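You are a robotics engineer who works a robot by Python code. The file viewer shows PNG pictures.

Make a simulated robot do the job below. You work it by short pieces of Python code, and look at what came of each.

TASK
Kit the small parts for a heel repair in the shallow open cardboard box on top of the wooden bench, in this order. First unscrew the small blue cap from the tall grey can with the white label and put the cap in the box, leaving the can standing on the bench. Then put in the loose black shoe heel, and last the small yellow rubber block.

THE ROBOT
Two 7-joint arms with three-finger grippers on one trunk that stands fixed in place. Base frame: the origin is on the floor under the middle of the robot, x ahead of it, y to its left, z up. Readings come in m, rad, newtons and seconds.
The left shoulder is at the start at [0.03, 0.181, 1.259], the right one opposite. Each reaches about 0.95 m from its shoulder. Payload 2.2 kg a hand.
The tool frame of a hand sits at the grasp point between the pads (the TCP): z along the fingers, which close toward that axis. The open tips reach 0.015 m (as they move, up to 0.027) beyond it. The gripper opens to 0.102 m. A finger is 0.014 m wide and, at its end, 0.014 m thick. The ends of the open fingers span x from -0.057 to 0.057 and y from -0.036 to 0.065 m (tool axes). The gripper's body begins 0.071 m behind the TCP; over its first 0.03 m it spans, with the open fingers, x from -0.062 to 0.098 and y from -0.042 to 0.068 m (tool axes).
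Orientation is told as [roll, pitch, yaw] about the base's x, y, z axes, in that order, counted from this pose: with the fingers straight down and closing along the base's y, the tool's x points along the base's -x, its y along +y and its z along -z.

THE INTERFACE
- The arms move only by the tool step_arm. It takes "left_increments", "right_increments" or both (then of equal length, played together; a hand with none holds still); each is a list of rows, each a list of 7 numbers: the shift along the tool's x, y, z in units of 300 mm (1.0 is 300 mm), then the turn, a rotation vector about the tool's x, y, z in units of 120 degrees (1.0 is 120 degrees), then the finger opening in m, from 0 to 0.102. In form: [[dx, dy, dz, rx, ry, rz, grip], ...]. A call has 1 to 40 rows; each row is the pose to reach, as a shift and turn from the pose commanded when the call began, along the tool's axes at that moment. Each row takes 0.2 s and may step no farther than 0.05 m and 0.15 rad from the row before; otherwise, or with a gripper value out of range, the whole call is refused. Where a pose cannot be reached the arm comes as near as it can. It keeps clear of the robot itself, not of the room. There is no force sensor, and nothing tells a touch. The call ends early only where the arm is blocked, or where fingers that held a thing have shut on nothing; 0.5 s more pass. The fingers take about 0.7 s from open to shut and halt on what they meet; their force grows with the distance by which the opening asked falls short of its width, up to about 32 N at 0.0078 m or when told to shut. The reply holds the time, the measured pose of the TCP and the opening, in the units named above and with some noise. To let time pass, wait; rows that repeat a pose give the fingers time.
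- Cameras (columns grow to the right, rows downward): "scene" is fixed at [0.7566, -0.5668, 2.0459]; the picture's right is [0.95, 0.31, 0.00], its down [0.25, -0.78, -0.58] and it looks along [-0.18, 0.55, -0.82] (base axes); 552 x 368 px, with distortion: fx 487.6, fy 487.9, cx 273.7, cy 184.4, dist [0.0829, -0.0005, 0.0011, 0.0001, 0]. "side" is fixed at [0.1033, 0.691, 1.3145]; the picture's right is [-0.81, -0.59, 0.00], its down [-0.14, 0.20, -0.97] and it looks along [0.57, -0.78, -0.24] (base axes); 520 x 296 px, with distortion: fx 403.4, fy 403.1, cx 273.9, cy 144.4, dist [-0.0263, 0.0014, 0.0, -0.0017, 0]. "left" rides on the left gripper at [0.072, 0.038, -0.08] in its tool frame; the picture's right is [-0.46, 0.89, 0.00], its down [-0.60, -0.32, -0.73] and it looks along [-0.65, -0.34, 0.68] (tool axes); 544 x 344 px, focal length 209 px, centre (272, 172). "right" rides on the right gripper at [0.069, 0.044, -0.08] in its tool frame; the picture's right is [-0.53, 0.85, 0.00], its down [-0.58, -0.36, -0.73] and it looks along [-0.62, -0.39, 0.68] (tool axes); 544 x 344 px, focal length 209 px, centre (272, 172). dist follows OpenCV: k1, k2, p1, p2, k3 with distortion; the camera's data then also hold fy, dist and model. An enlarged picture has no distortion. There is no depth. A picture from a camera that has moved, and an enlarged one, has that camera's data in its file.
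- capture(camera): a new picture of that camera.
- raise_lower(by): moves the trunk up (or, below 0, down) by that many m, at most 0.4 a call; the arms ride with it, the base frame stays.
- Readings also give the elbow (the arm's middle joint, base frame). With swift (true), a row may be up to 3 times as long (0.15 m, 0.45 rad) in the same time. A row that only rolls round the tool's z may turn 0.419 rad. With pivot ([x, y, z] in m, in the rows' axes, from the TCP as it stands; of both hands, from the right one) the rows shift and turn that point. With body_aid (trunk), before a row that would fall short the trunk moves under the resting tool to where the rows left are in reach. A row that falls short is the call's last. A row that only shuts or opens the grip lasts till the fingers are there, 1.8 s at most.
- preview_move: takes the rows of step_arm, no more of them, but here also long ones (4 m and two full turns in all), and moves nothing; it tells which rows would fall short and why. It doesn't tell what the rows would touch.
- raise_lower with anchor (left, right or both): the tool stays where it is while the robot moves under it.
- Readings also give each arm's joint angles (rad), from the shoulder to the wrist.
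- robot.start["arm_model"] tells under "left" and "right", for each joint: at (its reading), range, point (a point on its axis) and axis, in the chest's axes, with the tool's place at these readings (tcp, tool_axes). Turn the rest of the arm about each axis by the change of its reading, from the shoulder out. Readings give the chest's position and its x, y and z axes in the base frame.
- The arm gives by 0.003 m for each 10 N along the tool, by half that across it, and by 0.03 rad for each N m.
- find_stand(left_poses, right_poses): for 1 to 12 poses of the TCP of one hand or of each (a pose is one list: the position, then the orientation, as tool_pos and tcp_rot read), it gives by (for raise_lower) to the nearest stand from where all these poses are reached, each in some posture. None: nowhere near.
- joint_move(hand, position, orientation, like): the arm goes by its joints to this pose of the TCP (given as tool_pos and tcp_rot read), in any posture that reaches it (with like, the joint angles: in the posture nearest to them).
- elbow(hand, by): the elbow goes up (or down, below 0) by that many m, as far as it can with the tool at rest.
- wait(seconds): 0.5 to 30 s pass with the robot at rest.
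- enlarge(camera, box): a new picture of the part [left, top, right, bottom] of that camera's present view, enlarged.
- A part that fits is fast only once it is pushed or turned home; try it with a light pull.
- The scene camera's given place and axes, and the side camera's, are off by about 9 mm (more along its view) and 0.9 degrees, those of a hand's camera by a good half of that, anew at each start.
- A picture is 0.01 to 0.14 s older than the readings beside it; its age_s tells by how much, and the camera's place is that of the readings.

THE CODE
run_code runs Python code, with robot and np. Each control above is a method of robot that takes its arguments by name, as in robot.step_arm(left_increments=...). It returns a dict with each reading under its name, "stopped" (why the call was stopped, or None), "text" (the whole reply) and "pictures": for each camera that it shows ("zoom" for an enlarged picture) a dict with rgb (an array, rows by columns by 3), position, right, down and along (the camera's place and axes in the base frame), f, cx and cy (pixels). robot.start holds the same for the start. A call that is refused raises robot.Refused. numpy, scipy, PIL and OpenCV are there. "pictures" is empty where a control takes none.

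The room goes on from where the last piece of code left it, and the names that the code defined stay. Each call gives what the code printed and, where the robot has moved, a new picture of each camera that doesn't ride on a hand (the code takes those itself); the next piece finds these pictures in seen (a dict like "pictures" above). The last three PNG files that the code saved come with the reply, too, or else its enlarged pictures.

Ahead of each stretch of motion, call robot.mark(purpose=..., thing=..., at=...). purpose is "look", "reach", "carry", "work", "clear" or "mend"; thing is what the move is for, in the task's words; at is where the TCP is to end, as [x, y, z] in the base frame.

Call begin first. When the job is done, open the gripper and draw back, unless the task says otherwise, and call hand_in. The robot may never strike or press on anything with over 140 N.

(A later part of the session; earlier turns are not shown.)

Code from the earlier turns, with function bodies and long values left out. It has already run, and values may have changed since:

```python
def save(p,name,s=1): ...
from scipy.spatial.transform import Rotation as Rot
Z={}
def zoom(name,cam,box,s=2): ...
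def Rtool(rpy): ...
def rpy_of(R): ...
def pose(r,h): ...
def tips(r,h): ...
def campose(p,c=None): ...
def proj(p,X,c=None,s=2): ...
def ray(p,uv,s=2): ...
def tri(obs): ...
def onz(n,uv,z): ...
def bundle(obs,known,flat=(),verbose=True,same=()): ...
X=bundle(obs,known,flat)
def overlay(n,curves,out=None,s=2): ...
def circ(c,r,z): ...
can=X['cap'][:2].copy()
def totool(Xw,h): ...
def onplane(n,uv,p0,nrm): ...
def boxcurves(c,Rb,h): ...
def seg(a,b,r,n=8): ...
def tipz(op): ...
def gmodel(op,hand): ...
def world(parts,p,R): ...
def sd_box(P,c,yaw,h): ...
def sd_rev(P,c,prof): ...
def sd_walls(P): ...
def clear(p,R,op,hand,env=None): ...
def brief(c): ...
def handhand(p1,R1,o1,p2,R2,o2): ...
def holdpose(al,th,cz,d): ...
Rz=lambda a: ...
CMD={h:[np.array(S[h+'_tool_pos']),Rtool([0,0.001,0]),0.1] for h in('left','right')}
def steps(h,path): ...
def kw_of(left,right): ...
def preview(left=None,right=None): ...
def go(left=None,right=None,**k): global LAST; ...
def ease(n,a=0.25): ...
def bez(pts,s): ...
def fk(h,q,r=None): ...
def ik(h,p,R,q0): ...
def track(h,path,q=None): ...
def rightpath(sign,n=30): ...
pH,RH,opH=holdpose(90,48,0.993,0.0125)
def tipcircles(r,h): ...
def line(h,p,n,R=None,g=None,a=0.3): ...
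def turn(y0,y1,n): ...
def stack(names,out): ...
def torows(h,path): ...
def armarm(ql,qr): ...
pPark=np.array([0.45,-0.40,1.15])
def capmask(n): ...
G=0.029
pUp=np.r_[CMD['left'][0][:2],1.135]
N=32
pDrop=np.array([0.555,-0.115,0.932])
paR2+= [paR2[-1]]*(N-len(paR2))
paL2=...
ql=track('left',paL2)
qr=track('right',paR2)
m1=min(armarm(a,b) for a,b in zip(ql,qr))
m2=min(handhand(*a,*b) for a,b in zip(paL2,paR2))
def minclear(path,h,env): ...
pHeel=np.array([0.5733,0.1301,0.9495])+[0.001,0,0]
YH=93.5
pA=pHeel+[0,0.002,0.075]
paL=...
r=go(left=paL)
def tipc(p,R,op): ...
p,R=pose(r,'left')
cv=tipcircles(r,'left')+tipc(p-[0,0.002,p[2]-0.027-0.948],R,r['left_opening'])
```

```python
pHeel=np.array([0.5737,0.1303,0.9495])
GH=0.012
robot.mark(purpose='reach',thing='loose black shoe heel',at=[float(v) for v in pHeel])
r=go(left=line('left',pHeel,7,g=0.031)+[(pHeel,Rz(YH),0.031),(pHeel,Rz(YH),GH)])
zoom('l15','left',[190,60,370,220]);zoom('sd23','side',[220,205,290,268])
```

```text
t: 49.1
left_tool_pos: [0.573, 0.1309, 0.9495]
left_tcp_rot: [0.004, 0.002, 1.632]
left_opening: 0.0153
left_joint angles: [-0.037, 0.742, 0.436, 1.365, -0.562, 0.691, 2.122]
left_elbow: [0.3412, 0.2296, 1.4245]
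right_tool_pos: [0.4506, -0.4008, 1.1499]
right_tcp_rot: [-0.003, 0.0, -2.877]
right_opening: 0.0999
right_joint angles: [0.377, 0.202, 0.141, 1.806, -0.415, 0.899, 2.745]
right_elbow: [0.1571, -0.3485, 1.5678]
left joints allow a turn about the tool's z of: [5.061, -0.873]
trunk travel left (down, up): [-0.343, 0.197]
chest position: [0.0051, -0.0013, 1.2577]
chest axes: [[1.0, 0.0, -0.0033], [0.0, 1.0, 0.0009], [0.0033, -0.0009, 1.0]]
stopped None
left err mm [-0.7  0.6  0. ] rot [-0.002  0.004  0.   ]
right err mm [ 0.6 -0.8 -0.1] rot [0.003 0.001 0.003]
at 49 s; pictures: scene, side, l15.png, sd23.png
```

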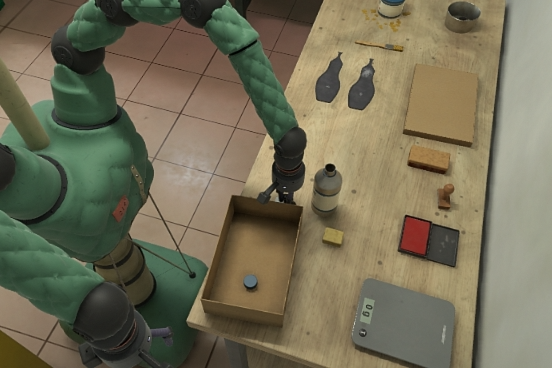

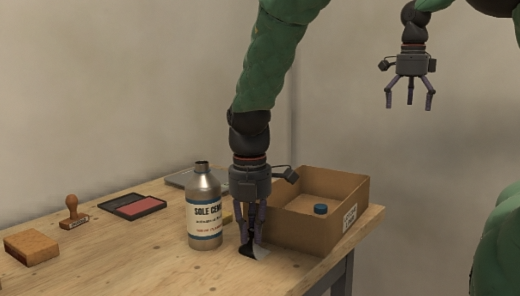

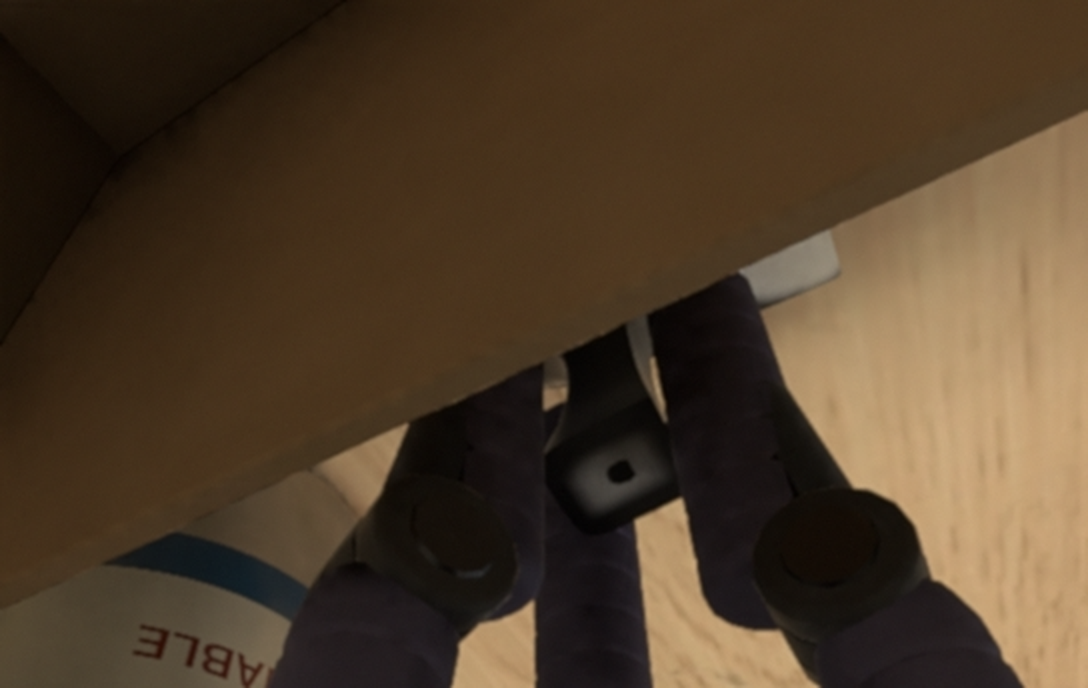

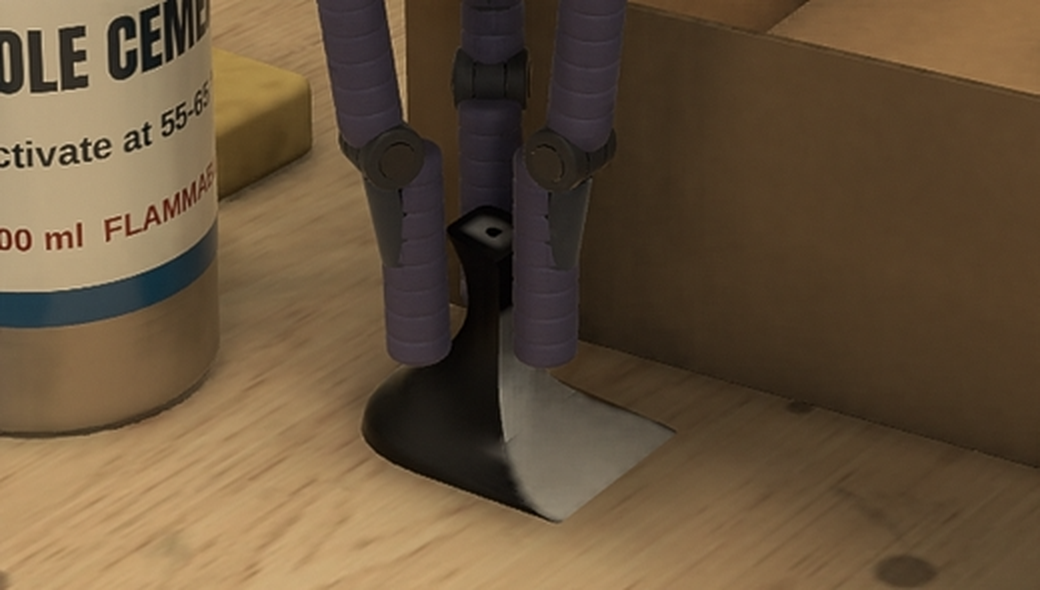

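```python
pHD=np.array([0.515,0.02,0.9528])
robot.mark(purpose='carry',thing='loose black shoe heel',at=[float(v) for v in pHD])
pU=pHeel+[-0.004,0.002,0.105]
r=go(left=line('left',pU,8))
zoom('l16','left',[190,60,370,220]);zoom('sd24','side',[215,160,295,268])
```

```text
t: 51.8
left_tool_pos: [0.5688, 0.1322, 1.0559]
left_tcp_rot: [0.004, 0.002, 1.632]
left_opening: 0.0153
left_joint angles: [-0.101, 0.564, 0.386, 1.442, -0.469, 0.845, 2.065]
left_elbow: [0.3032, 0.2383, 1.4915]
right_tool_pos: [0.4506, -0.4007, 1.1499]
right_tcp_rot: [-0.003, 0.0, -2.877]
right_opening: 0.0999
right_joint angles: [0.377, 0.202, 0.141, 1.806, -0.415, 0.899, 2.745]
right_elbow: [0.1571, -0.3485, 1.5678]
left joints allow a turn about the tool's z of: [5.061, -0.873]
trunk travel left (down, up): [-0.343, 0.197]
chest position: [0.005, -0.0012, 1.2577]
chest axes: [[1.0, 0.0, -0.0032], [0.0, 1.0, 0.0008], [0.0032, -0.0008, 1.0]]
stopped None
left err mm [-0.9 -0.1  1.4] rot [-0.002  0.004  0.   ]
right err mm [ 0.6 -0.7 -0.1] rot [0.003 0.001 0.003]
at 52 s; pictures: scene, side, l16.png, sd24.png
```

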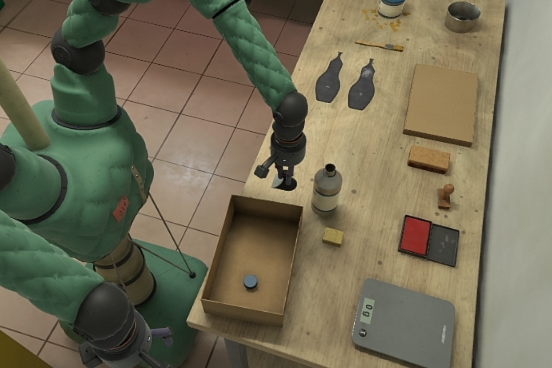

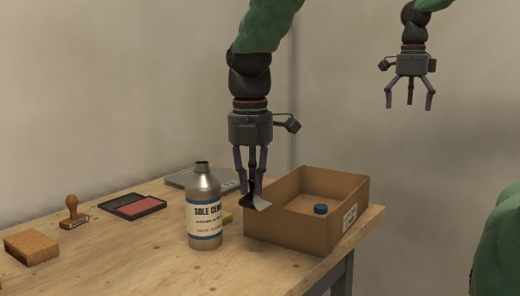

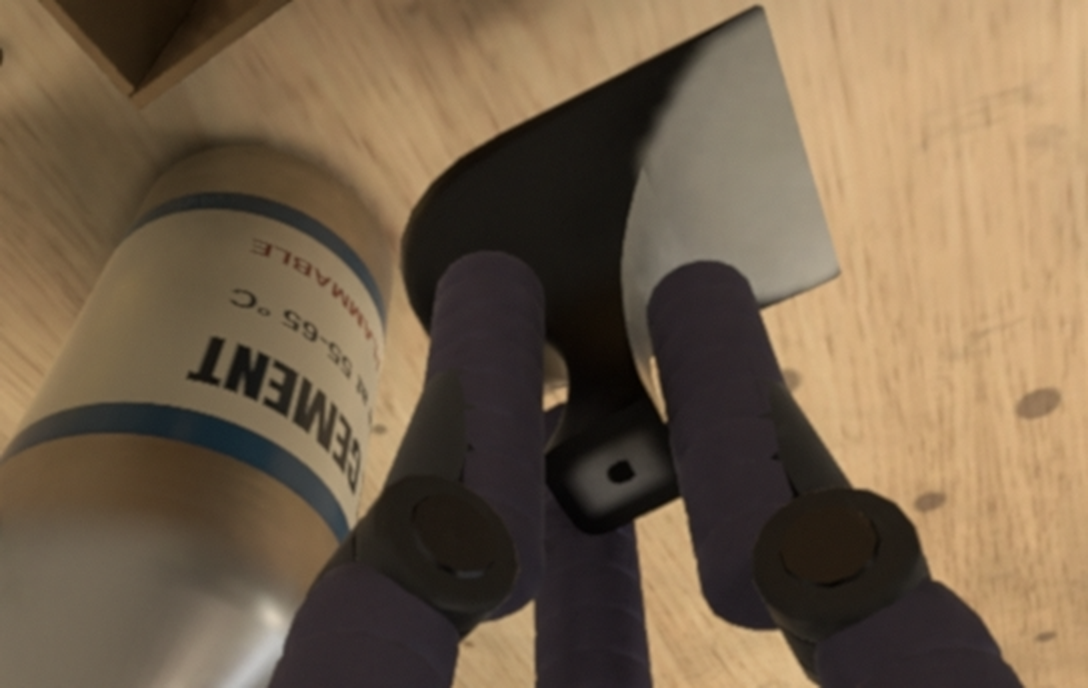

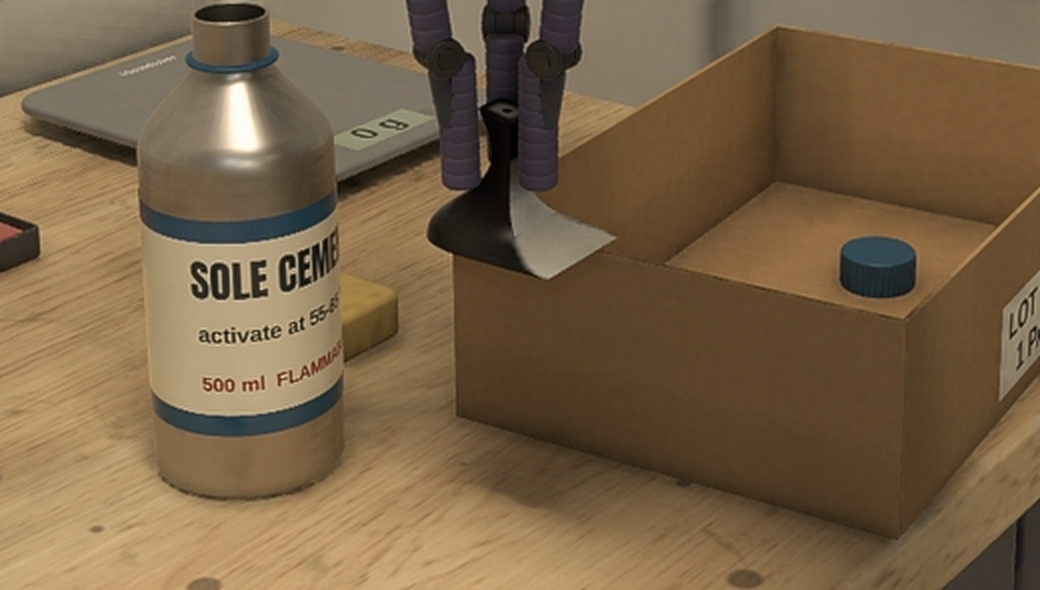

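```python
pHD=np.array([0.515,0.015,0.9525])
paL=[(bez([pU,[0.535,0.06,1.07],[0.515,0.015,1.085],[0.515,0.015,1.0],pHD],s),Rz(YH),GH) for s in ease(16,0.35)]
hp=np.array([[x,y,-0.0495] for x in np.linspace(-0.036,0.033,6) for y in np.linspace(-0.024,0.024,6)])
mc=min(sd_walls(f[0]+hp).min() for f in paL);print(mc,steps('left',paL),minclear(paL,'left',['box','can']))
r=preview(left=paL)
if mc>0.012 and 'every row' in r['text']:
    robot.mark(purpose='carry',thing='loose black shoe heel',at=[float(v) for v in pHD])
    r=go(left=paL)
    zoom('l17','left',[190,60,370,220])
bc=np.array([0.7185,0.0692])
for y in (91,31,151,-29,-89):
    sgn={91:-1,31:1,151:1,-29:-1,-89:1}[y]
    p=np.r_[bc+[sgn*0.0014,0],0.929]
    print(y,brief(clear(p,Rz(y),0.066,'left',['box','can','block','bench'])),track('left',[(p,Rz(y),0.06)]).round(2))
    preview(left=[(p+[0,0,0.12],Rz(y),0.066),(p,Rz(y),0.066)])
```

```text
0.02309329747791824 (np.float64(0.019232557922509476), 0.0) {'box': ('k3', 34.2, 13), 'can': ('f3', 57.0, 0)}
every row is in reach
t: 55.4
left_tool_pos: [0.5142, 0.0135, 0.9521]
left_tcp_rot: [-0.003, -0.002, 1.634]
left_opening: 0.0153
left_joint angles: [-0.265, 0.698, 0.557, 1.424, -0.592, 0.637, 2.407]
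left_elbow: [0.3294, 0.1609, 1.4432]
right_tool_pos: [0.4506, -0.401, 1.1498]
right_tcp_rot: [-0.003, 0.0, -2.877]
right_opening: 0.0999
right_joint angles: [0.375, 0.202, 0.141, 1.806, -0.415, 0.899, 2.747]
right_elbow: [0.1571, -0.3485, 1.5678]
left joints allow a turn about the tool's z of: [5.411, -0.524]
trunk travel left (down, up): [-0.343, 0.197]
chest position: [0.004, -0.0027, 1.2577]
chest axes: [[1.0, 0.0, -0.0031], [0.0, 1.0, 0.0013], [0.0031, -0.0013, 1.0]]
stopped None
left err mm [-0.8 -1.5 -0.4] rot [ 0.002 -0.003  0.002]
right err mm [ 0.6 -1.  -0.2] rot [0.003 0.001 0.003]
91 {'box': ('cam', 27.3), 'can': ('sbox', 5.6), 'block': ('f2', 8.0), 'bench': ('f1', 4.7)} [[-0.1   1.4   0.07  0.64 -0.39  1.1   1.88]]
every row is in reach
31 {'box': ('cam', 12.5), 'can': ('k1', 13.1), 'block': ('f2', 7.9), 'bench': ('f1', 4.7)} [[-0.1   1.43  0.04  0.63 -0.39  1.11  0.83]]
every row is in reach
151 {'box': ('sbox', 35.0), 'can': ('k3', 13.1), 'block': ('f1', 7.9), 'bench': ('f1', 4.7)} [[-0.1   1.41  0.08  0.6  -0.39  1.12  2.92]]
every row is in reach
-29 {'box': ('k2', 29.4), 'can': ('cam', -41.2), 'block': ('f3', 8.0), 'bench': ('f1', 4.7)} [[-0.1   1.41  0.04  0.67 -0.39  1.09 -0.21]]
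every row is in reach
-89 {'box': ('k3', 49.2), 'can': ('k2', 13.1), 'block': ('f3', 7.9), 'bench': ('f1', 4.7)} [[-0.1   1.4   0.13  0.56 -0.39  1.12  5.01]]
left hand would fall short: row 1, 2 (row 1: joint 4, 7 at its end (1 is at the shoulder); short by 0.156 m and 2.094 rad; another posture of the arm reaches the last pose; with body_aid the robot looks for a place from which the rows are in reach)
at 55 s; pictures: scene, side, l17.png
```

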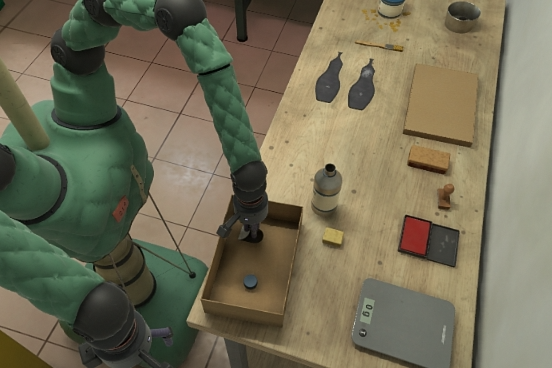

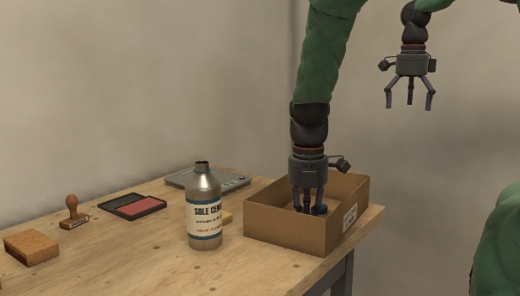

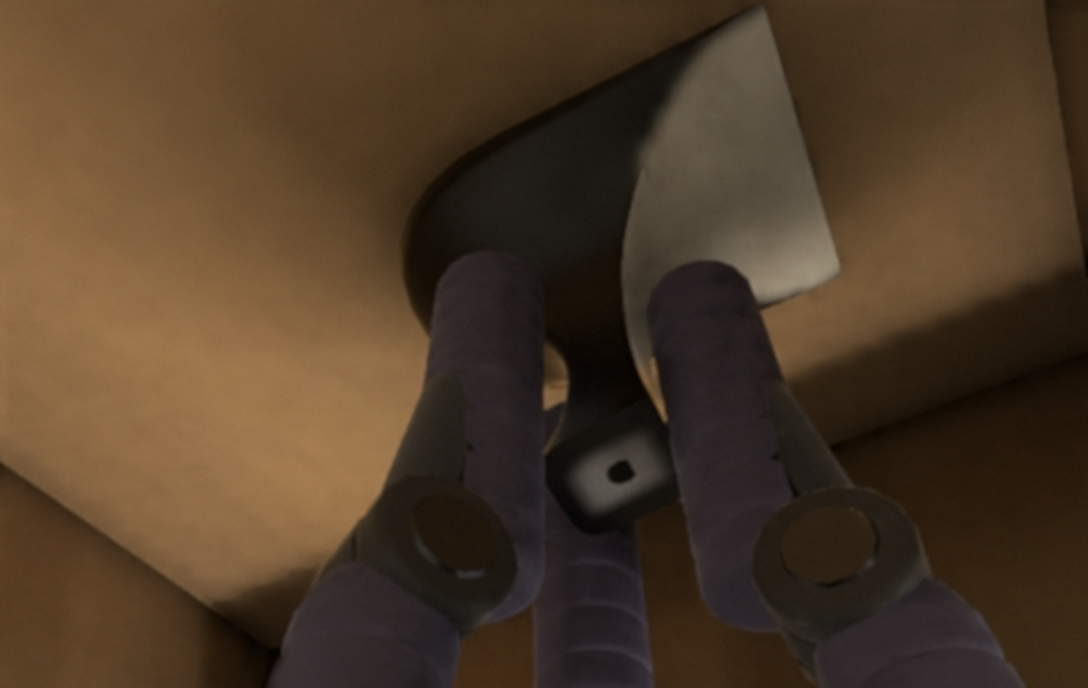

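```python
YB=31
pB=np.r_[bc+[0.0014+0.0008,0],0.930]
pA=pB+[0,0,0.04]
ss=ease(21,0.3)
paL=[(bez([pHD,pHD+[0,0,0.11],pHD+[0.04,0,0.15],[0.72,0.03,1.10],pA+[0.002,-0.005,0.08],pA],s),Rz(YH+(YB-YH)*np.clip((s-0.1)/0.75,0,1)),0.04 if s<0.25 else 0.067) for s in ss]
print(steps('left',paL),minclear(paL,'left',['box','can','block']))
r=preview(left=paL+[(pB,Rz(YB),0.067)])
if 'every row' in r['text']:
    robot.mark(purpose='clear',thing='loose black shoe heel',at=[float(v) for v in pHD])
    r=go(left=[(pHD,Rz(YH),0.04)])
    robot.mark(purpose='reach',thing='small yellow rubber block',at=[float(v) for v in pB])
    r=go(left=paL)
    zoom('l18','left',[170,30,390,220]);zoom('sc13','scene',[235,165,375,290])
    p,R=pose(r,'left');op=r['left_opening']
    cv=tipcircles(r,'left')+tipc(p-[0,0,p[2]-tipz(op)-0.92],R,op)
    overlay('l18',cv);overlay('sc13',cv)
```

```text
(np.float64(0.024280969837350622), 0.09497360646904288) {'box': ('k3', 22.5, 0), 'can': ('k1', 13.0, 20), 'block': ('f2', 27.7, 20)}
every row is in reach
t: 56.4
left_tool_pos: [0.5138, 0.0134, 0.9522]
left_tcp_rot: [-0.003, -0.002, 1.634]
left_opening: 0.0383
left_joint angles: [-0.265, 0.698, 0.559, 1.424, -0.593, 0.639, 2.409]
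left_elbow: [0.3284, 0.1615, 1.4446]
right_tool_pos: [0.4506, -0.401, 1.1498]
right_tcp_rot: [-0.003, 0.0, -2.877]
right_opening: 0.0999
right_joint angles: [0.375, 0.202, 0.141, 1.806, -0.415, 0.901, 2.747]
right_elbow: [0.1571, -0.3485, 1.5678]
left joints allow a turn about the tool's z of: [5.411, -0.524]
trunk travel left (down, up): [-0.343, 0.197]
chest position: [0.004, -0.0027, 1.2577]
chest axes: [[1.0, 0.0, -0.0031], [0.0, 1.0, 0.0013], [0.0031, -0.0013, 1.0]]
stopped None
left err mm [-1.2 -1.6 -0.3] rot [ 0.002 -0.003  0.002]
right err mm [ 0.6 -1.  -0.2] rot [0.003 0.001 0.003]
t: 61.3
left_tool_pos: [0.7189, 0.0697, 0.969]
left_tcp_rot: [0.0, -0.003, 0.545]
left_opening: 0.0651
left_joint angles: [-0.124, 1.29, 0.105, 0.698, -0.389, 1.121, 0.85]
left_elbow: [0.3973, 0.1566, 1.3215]
right_tool_pos: [0.4506, -0.4009, 1.1498]
right_tcp_rot: [-0.003, 0.0, -2.877]
right_opening: 0.0999
right_joint angles: [0.375, 0.201, 0.143, 1.808, -0.415, 0.899, 2.745]
right_elbow: [0.1567, -0.3448, 1.5675]
left joints allow a turn about the tool's z of: [3.84, -2.094]
trunk travel left (down, up): [-0.343, 0.197]
chest position: [0.0051, -0.002, 1.2583]
chest axes: [[1.0, 0.0, -0.0037], [0.0, 1.0, 0.0012], [0.0037, -0.0012, 1.0]]
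stopped None
left err mm [-1.8  0.5 -1. ] rot [ 0.002 -0.003  0.004]
right err mm [ 0.6 -0.9 -0.2] rot [0.003 0.001 0.003]
at 61 s; pictures: scene, side, sc13.png, l18_o.png, sc13_o.png
```

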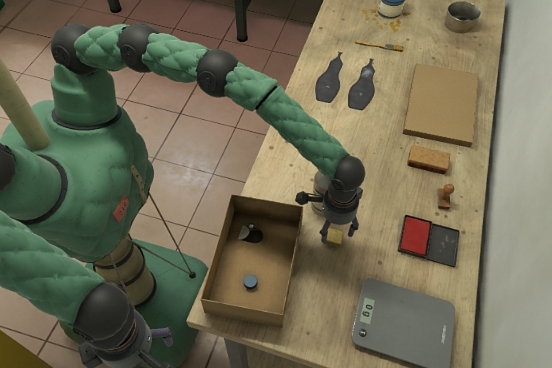

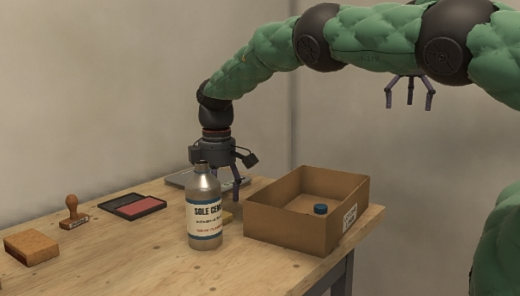

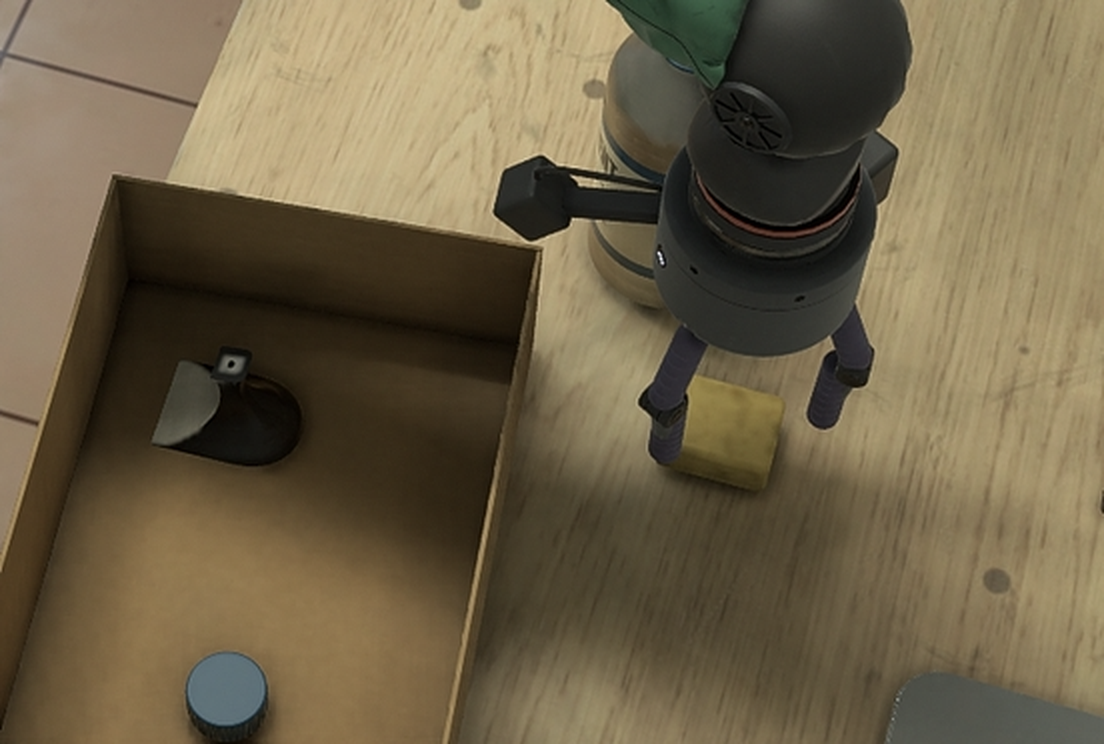

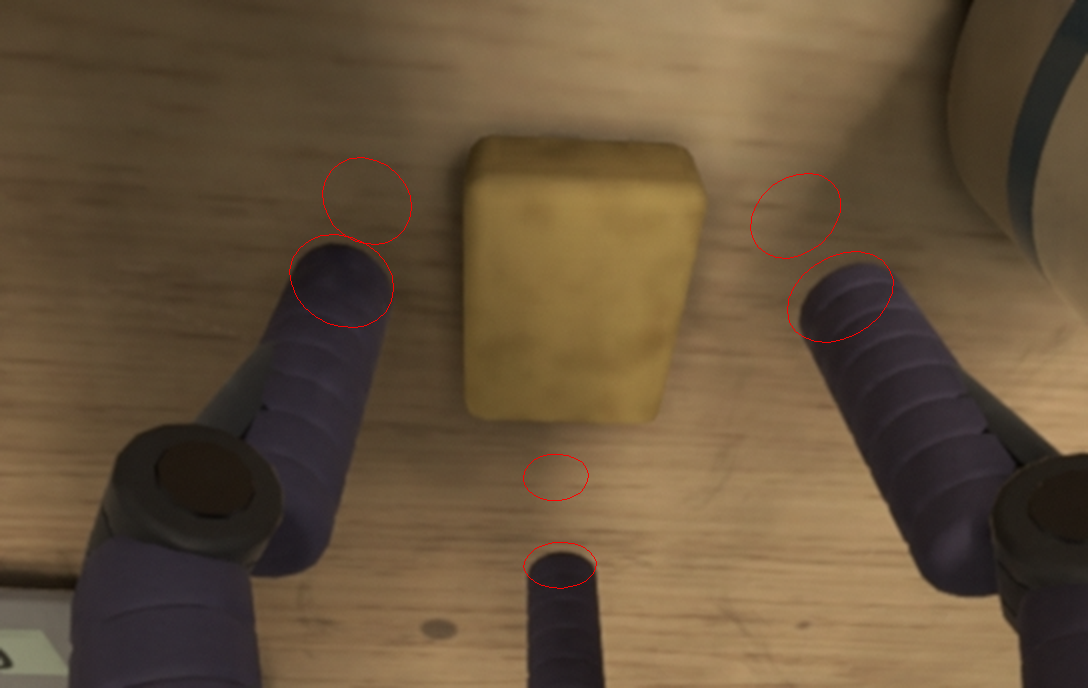

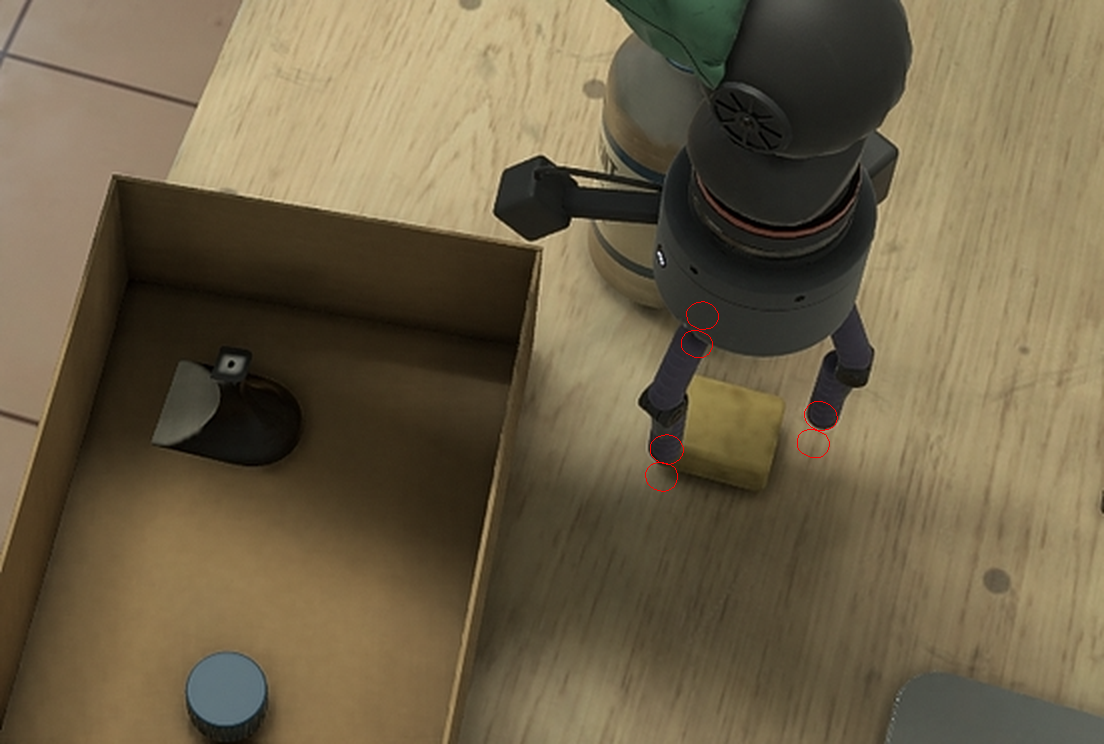

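```python
pB=pB+[0,0,0.0005];GB=0.040
robot.mark(purpose='reach',thing='small yellow rubber block',at=[float(v) for v in pB])
r=go(left=line('left',pB,5)+[(pB,Rz(YB),0.055),(pB,Rz(YB),GB)])
zoom('l19','left',[170,60,390,230]);zoom('sd25','side',[170,140,290,260])
```

```text
t: 64.5
left_tool_pos: [0.7211, 0.0686, 0.9309]
left_tcp_rot: [-0.002, 0.0, 0.542]
left_opening: 0.0444
left_joint angles: [-0.105, 1.379, 0.093, 0.635, -0.389, 1.1, 0.836]
left_elbow: [0.4039, 0.1497, 1.2858]
right_tool_pos: [0.4506, -0.4009, 1.1498]
right_tcp_rot: [-0.003, 0.0, -2.877]
right_opening: 0.0999
right_joint angles: [0.375, 0.201, 0.143, 1.808, -0.415, 0.899, 2.745]
right_elbow: [0.1567, -0.3448, 1.5675]
left joints allow a turn about the tool's z of: [3.84, -2.094]
trunk travel left (down, up): [-0.343, 0.197]
chest position: [0.0051, -0.002, 1.2583]
chest axes: [[1.0, 0.0, -0.0037], [0.0, 1.0, 0.0012], [0.0037, -0.0012, 1.0]]
stopped None
left err mm [ 0.4 -0.6  0.4] rot [-0.002 -0.001  0.001]
right err mm [ 0.6 -0.9 -0.2] rot [0.003 0.001 0.003]
at 65 s; pictures: scene, side, l19.png, sd25.png
```

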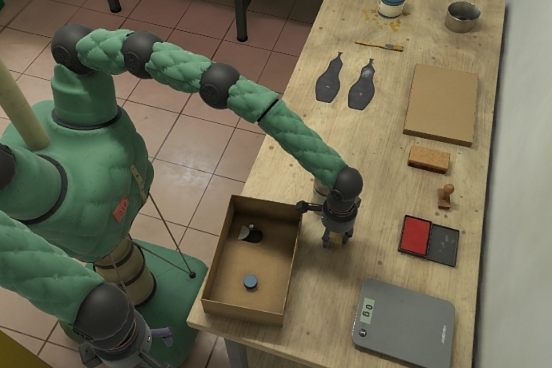

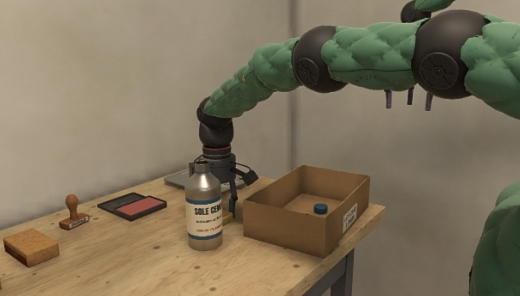

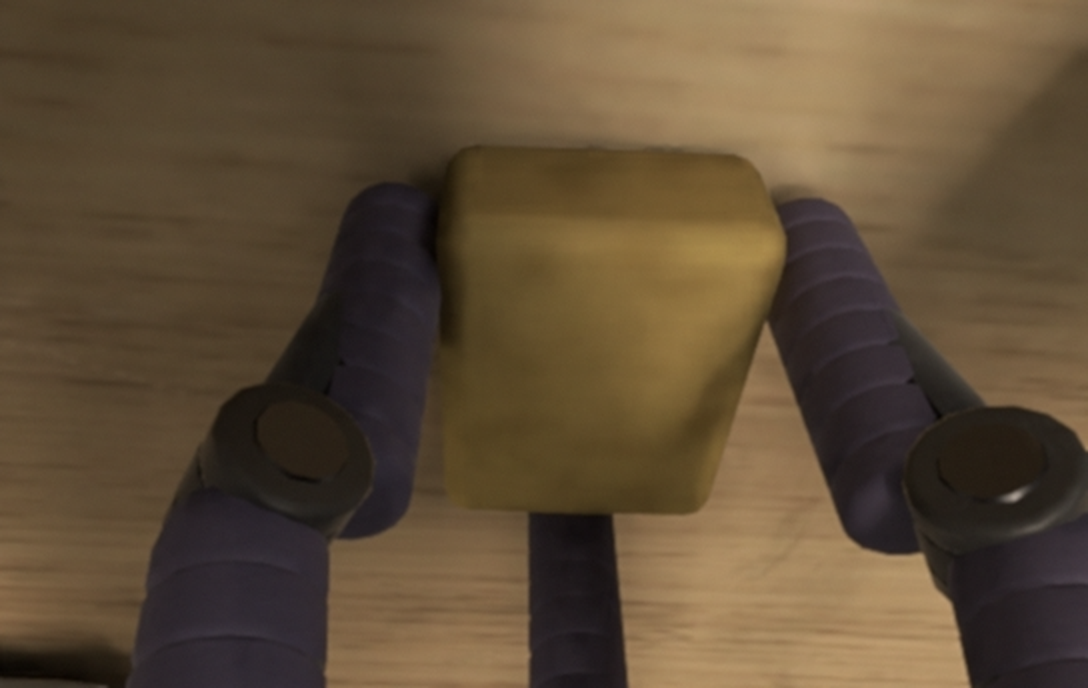

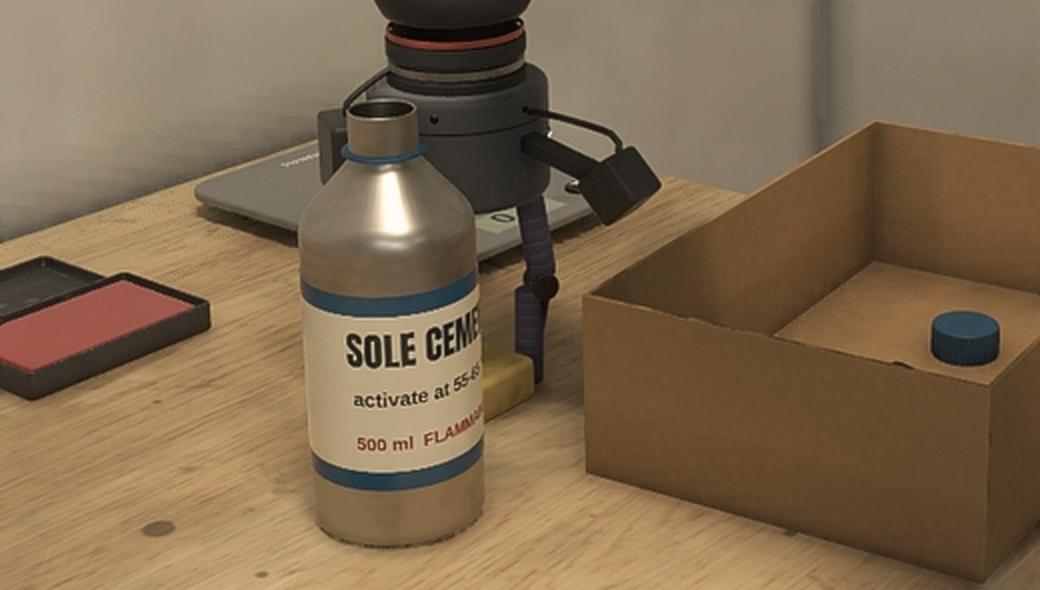

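```python
pBD=np.array([0.577,-0.046,0.934])
robot.mark(purpose='carry',thing='small yellow rubber block',at=[float(v) for v in pBD])
pU=pB+[-0.010,-0.022,0.11]
paL=[(bez([pB,pB+[0,0,0.07],pU],s),Rz(YB),GB) for s in ease(8,0.3)]
print(minclear(paL,'left',['box','can']))
r=go(left=paL)
zoom('l20','left',[170,60,390,230])
```

```text
{'box': ('cam', 20.3, 0), 'can': ('k1', 26.5, 0)}
t: 66.5
left_tool_pos: [0.7099, 0.0456, 1.0401]
left_tcp_rot: [0.002, -0.001, 0.542]
left_opening: 0.0444
left_joint angles: [-0.19, 1.171, 0.11, 0.763, -0.372, 1.189, 0.888]
left_elbow: [0.389, 0.1485, 1.369]
right_tool_pos: [0.4506, -0.401, 1.1498]
right_tcp_rot: [-0.003, 0.0, -2.877]
right_opening: 0.0999
right_joint angles: [0.375, 0.201, 0.143, 1.808, -0.415, 0.899, 2.745]
right_elbow: [0.1567, -0.3448, 1.5675]
left joints allow a turn about the tool's z of: [3.84, -2.094]
trunk travel left (down, up): [-0.343, 0.197]
chest position: [0.005, -0.0021, 1.2583]
chest axes: [[1.0, 0.0, -0.0036], [0.0, 1.0, 0.0013], [0.0036, -0.0013, 1.0]]
stopped None
left err mm [-0.8 -1.6 -0.4] rot [0.002 0.    0.001]
right err mm [ 0.6 -1.  -0.2] rot [0.003 0.001 0.003]
at 67 s; pictures: scene, side, l20.png
```

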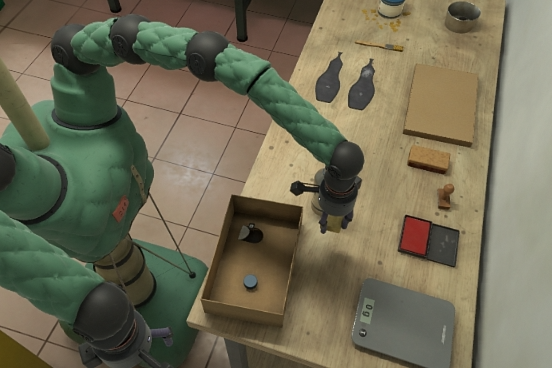

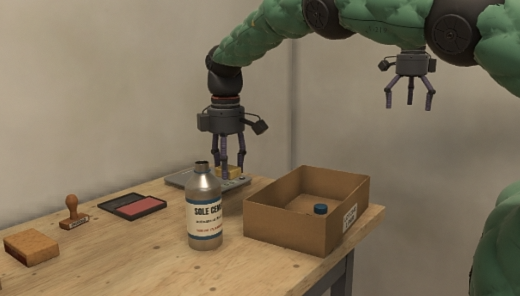

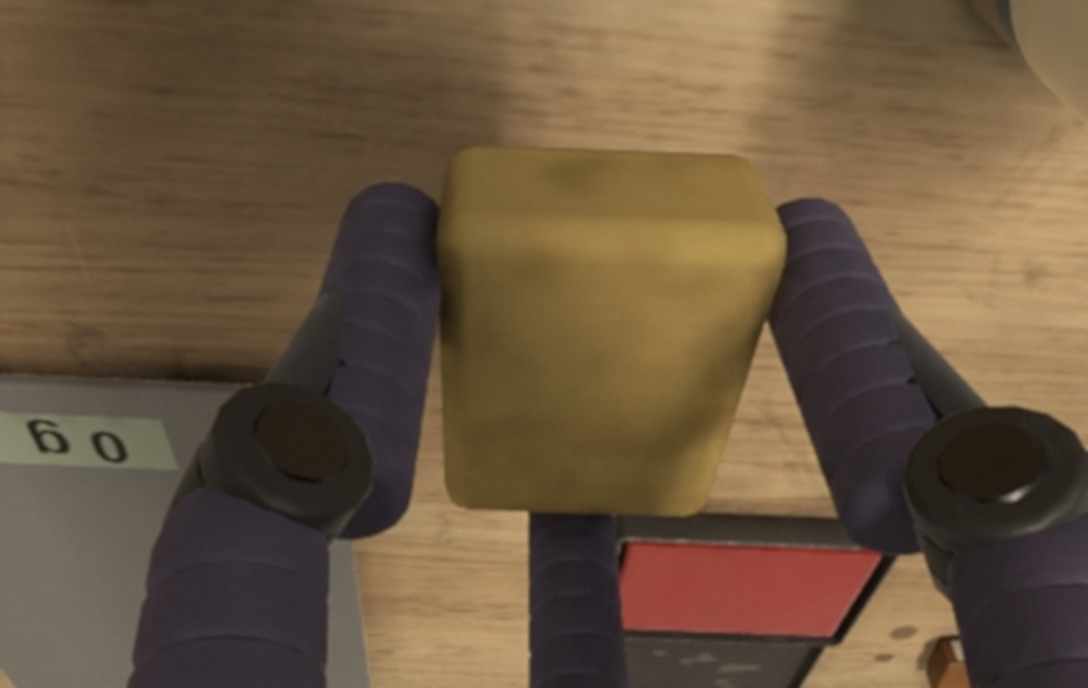

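```python
paL=[(bez([pU,[0.64,-0.01,1.065],[0.572,-0.046,1.075],[0.577,-0.046,1.0],pBD],s),Rz(YB),GB) for s in ease(17,0.35)]
bp=np.array([[x,y,-0.031] for x in np.linspace(-0.028,0.025,6) for y in np.linspace(-0.02,0.02,5)])
mc=min(sd_walls(f[0]+bp).min() for f in paL);m=minclear([(a,b,0.046) for a,b,_ in paL],'left',['box','can']);print(mc,steps('left',paL),m)
r=preview(left=paL)
if mc>0.012 and m['box'][1]>12 and 'every row' in r['text']:
    robot.mark(purpose='carry',thing='small yellow rubber block',at=[float(v) for v in pBD])
    r=go(left=paL)
    zoom('l21','left',[130,30,430,230])
```

```text
0.02922248677551837 (np.float64(0.023432113858709108), 0.0) {'box': ('k3', 18.5, 15), 'can': ('k1', 50.6, 0)}
every row is in reach
t: 70.3
left_tool_pos: [0.5735, -0.0464, 0.9355]
left_tcp_rot: [0.0, -0.001, 0.542]
left_opening: 0.0444
left_joint angles: [-0.323, 1.005, 0.346, 1.208, -0.494, 0.757, 1.255]
left_elbow: [0.3611, 0.1114, 1.3935]
right_tool_pos: [0.4506, -0.401, 1.1498]
right_tcp_rot: [-0.003, 0.0, -2.877]
right_opening: 0.0999
right_joint angles: [0.375, 0.201, 0.143, 1.808, -0.415, 0.899, 2.747]
right_elbow: [0.1567, -0.3448, 1.5675]
left joints allow a turn about the tool's z of: [4.189, -1.745]
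trunk travel left (down, up): [-0.343, 0.197]
chest position: [0.0048, -0.0025, 1.2584]
chest axes: [[1.0, 0.0, -0.0034], [0.0, 1.0, 0.0016], [0.0034, -0.0016, 1.0]]
stopped None
left err mm [-3.5 -0.4  1.5] rot [ 0.001 -0.001  0.001]
right err mm [ 0.6 -1.  -0.2] rot [0.003 0.001 0.003]
at 70 s; pictures: scene, side, l21.png
```

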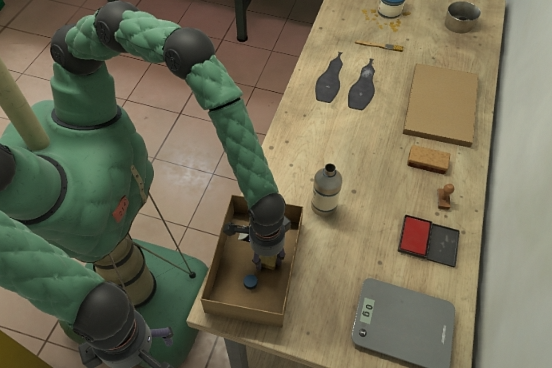

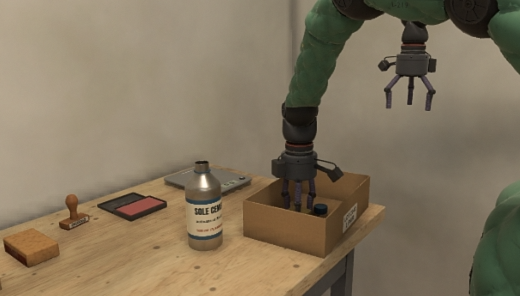

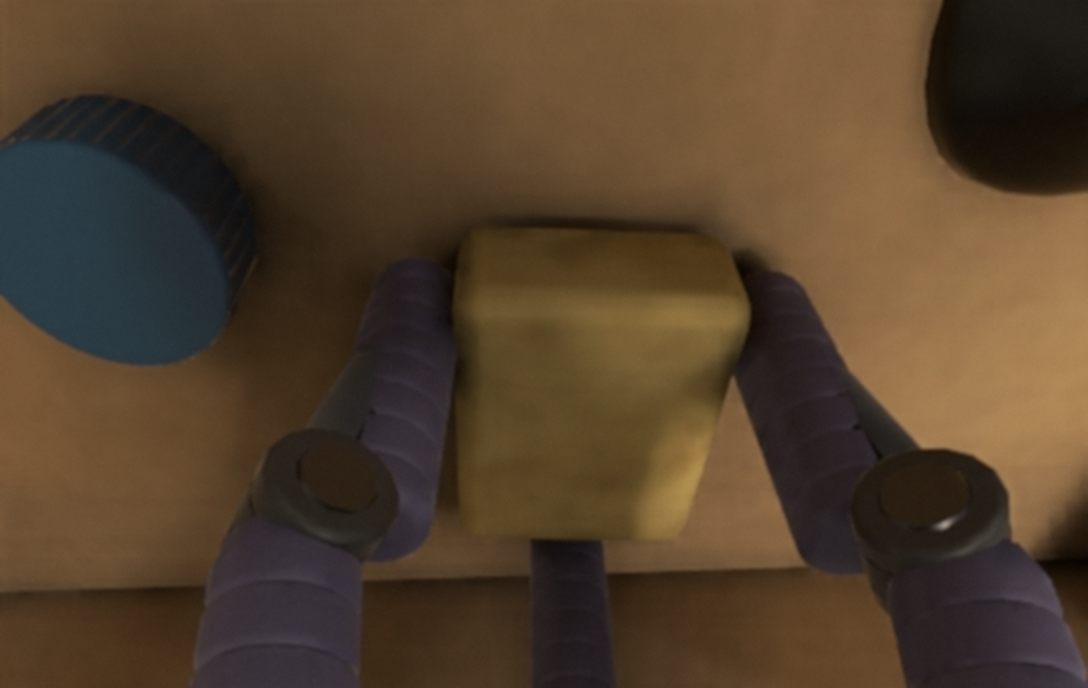

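```python
p1=pBD+[0,0,-0.0015];pEnd=np.array([0.52,0.10,1.18])
paL=[(p1,Rz(YB),GB),(p1,Rz(YB),0.062)]+[(bez([p1,p1+[0,0,0.13],p1+[0,0.01,0.21],pEnd],s),Rz(YB),0.062 if s<0.4 else 0.1) for s in ease(15,0.35)]
print(steps('left',paL),minclear(paL,'left',['box','can']))
r=preview(left=paL)
if 'every row' in r['text']:
    robot.mark(purpose='clear',thing='small yellow rubber block',at=[float(v) for v in pEnd])
    r=go(left=paL)
    zoom('sc14','scene',[180,150,380,335]);zoom('sd26','side',[170,140,390,275])
    cv=[[X[k] for k in 'ABCDA'],circ(can,0.0355,0.905),circ(can,0.0138,1.0775)]
    overlay('sd26',cv)
```

```text
(np.float64(0.02971158439901703), 0.0) {'box': ('k3', 10.6, 1), 'can': ('f3', 123.2, 15)}
every row is in reach
t: 74.5
left_tool_pos: [0.5195, 0.1001, 1.1794]
left_tcp_rot: [-0.001, -0.002, 0.54]
left_opening: 0.0978
left_joint angles: [-0.258, 0.354, 0.288, 1.607, -0.401, 1.018, 1.033]
left_elbow: [0.2292, 0.235, 1.5613]
right_tool_pos: [0.4507, -0.4008, 1.1498]
right_tcp_rot: [-0.003, 0.0, -2.877]
right_opening: 0.0999
right_joint angles: [0.375, 0.204, 0.141, 1.805, -0.415, 0.901, 2.745]
right_elbow: [0.1568, -0.3466, 1.5667]
left joints allow a turn about the tool's z of: [4.014, -1.92]
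trunk travel left (down, up): [-0.343, 0.197]
chest position: [0.0041, -0.0006, 1.2578]
chest axes: [[1.0, 0.0, -0.0029], [0.0, 1.0, 0.0009], [0.0029, -0.0009, 1.0]]
stopped None
left err mm [-0.5  0.1 -0.6] rot [ 0.    -0.002 -0.001]
right err mm [ 0.7 -0.8 -0.2] rot [0.003 0.001 0.003]
at 75 s; pictures: scene, side, sc14.png, sd26.png, sd26_o.png
```

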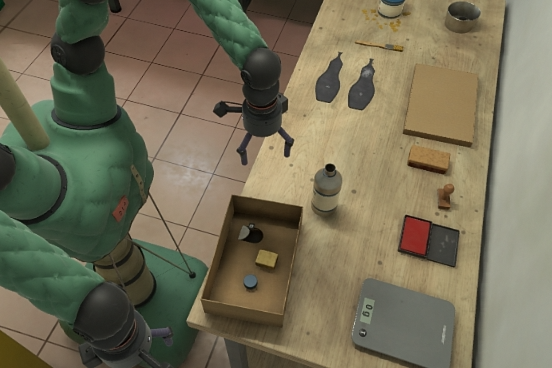

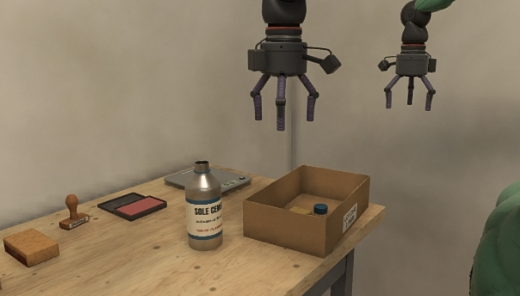

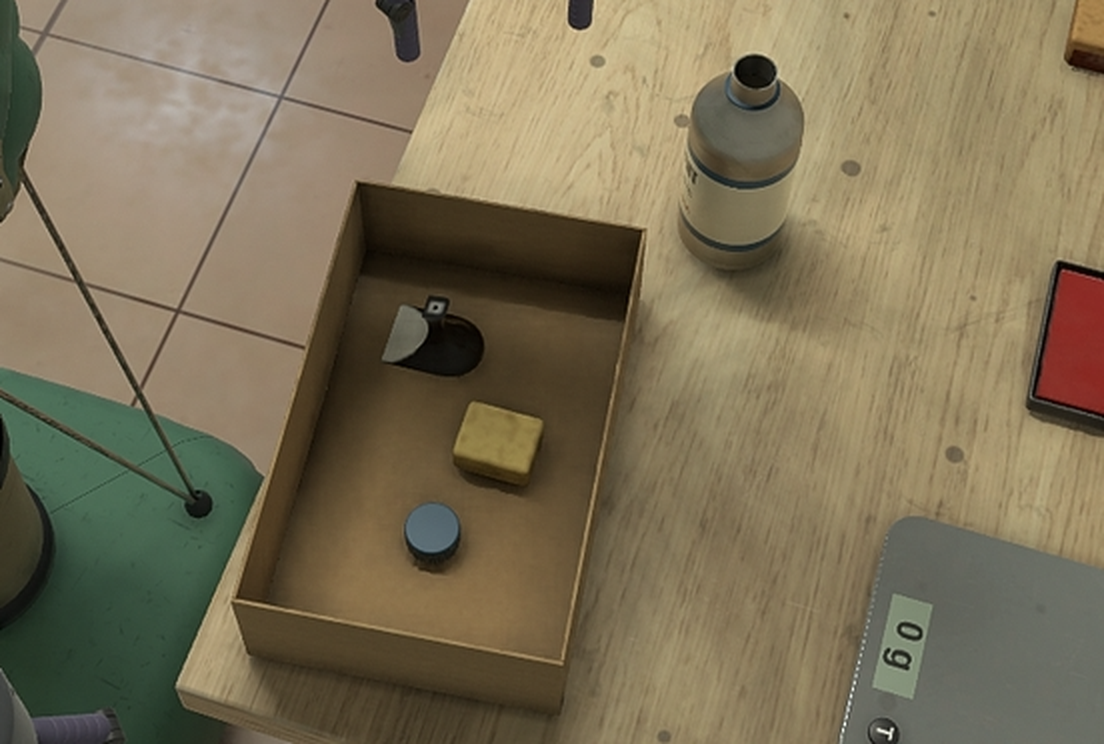

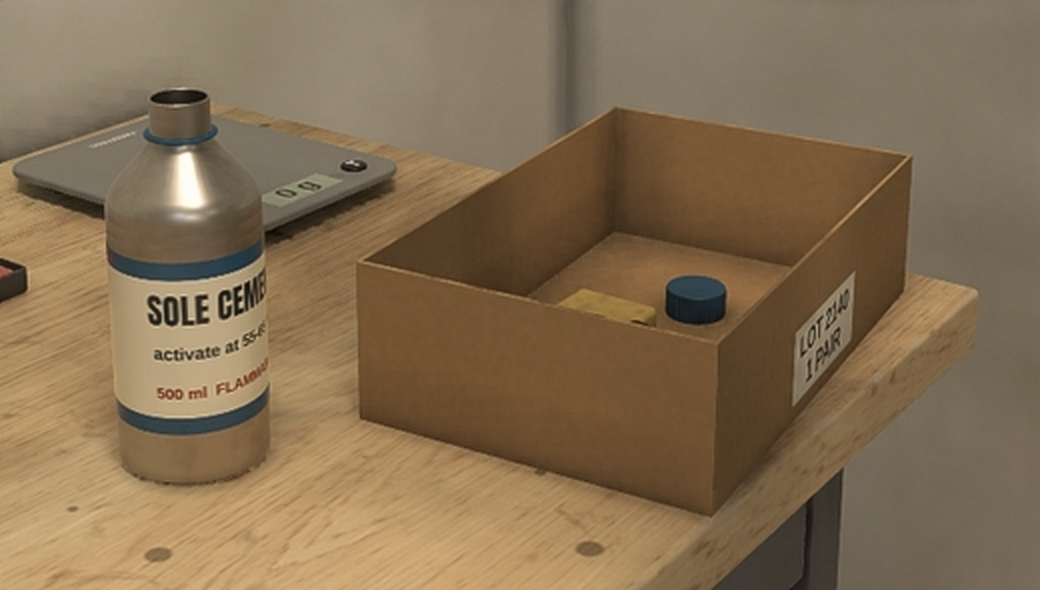

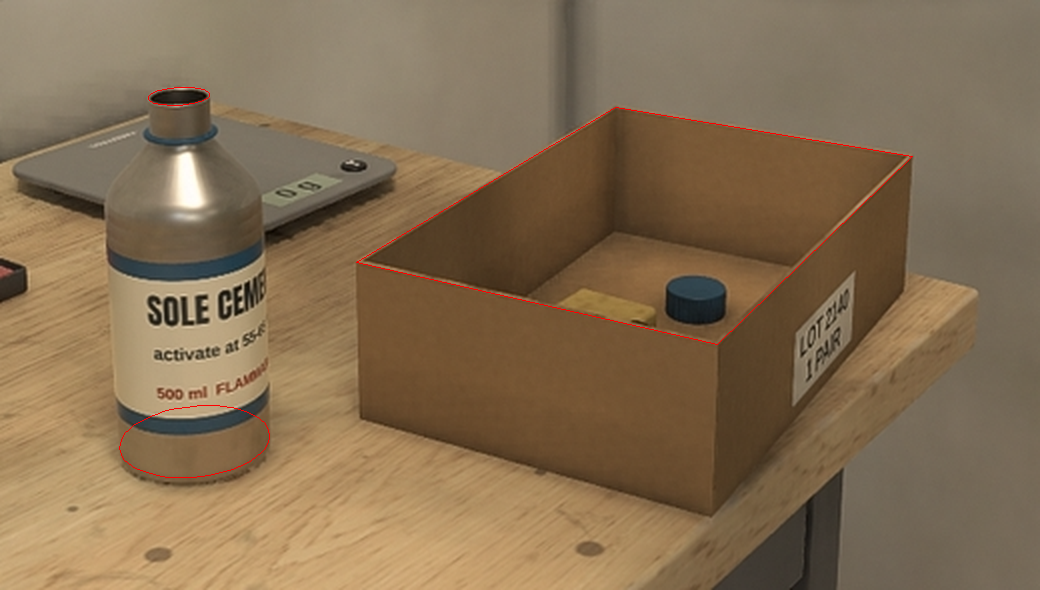

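Request:
hand_in()

```text
Handed in.
```

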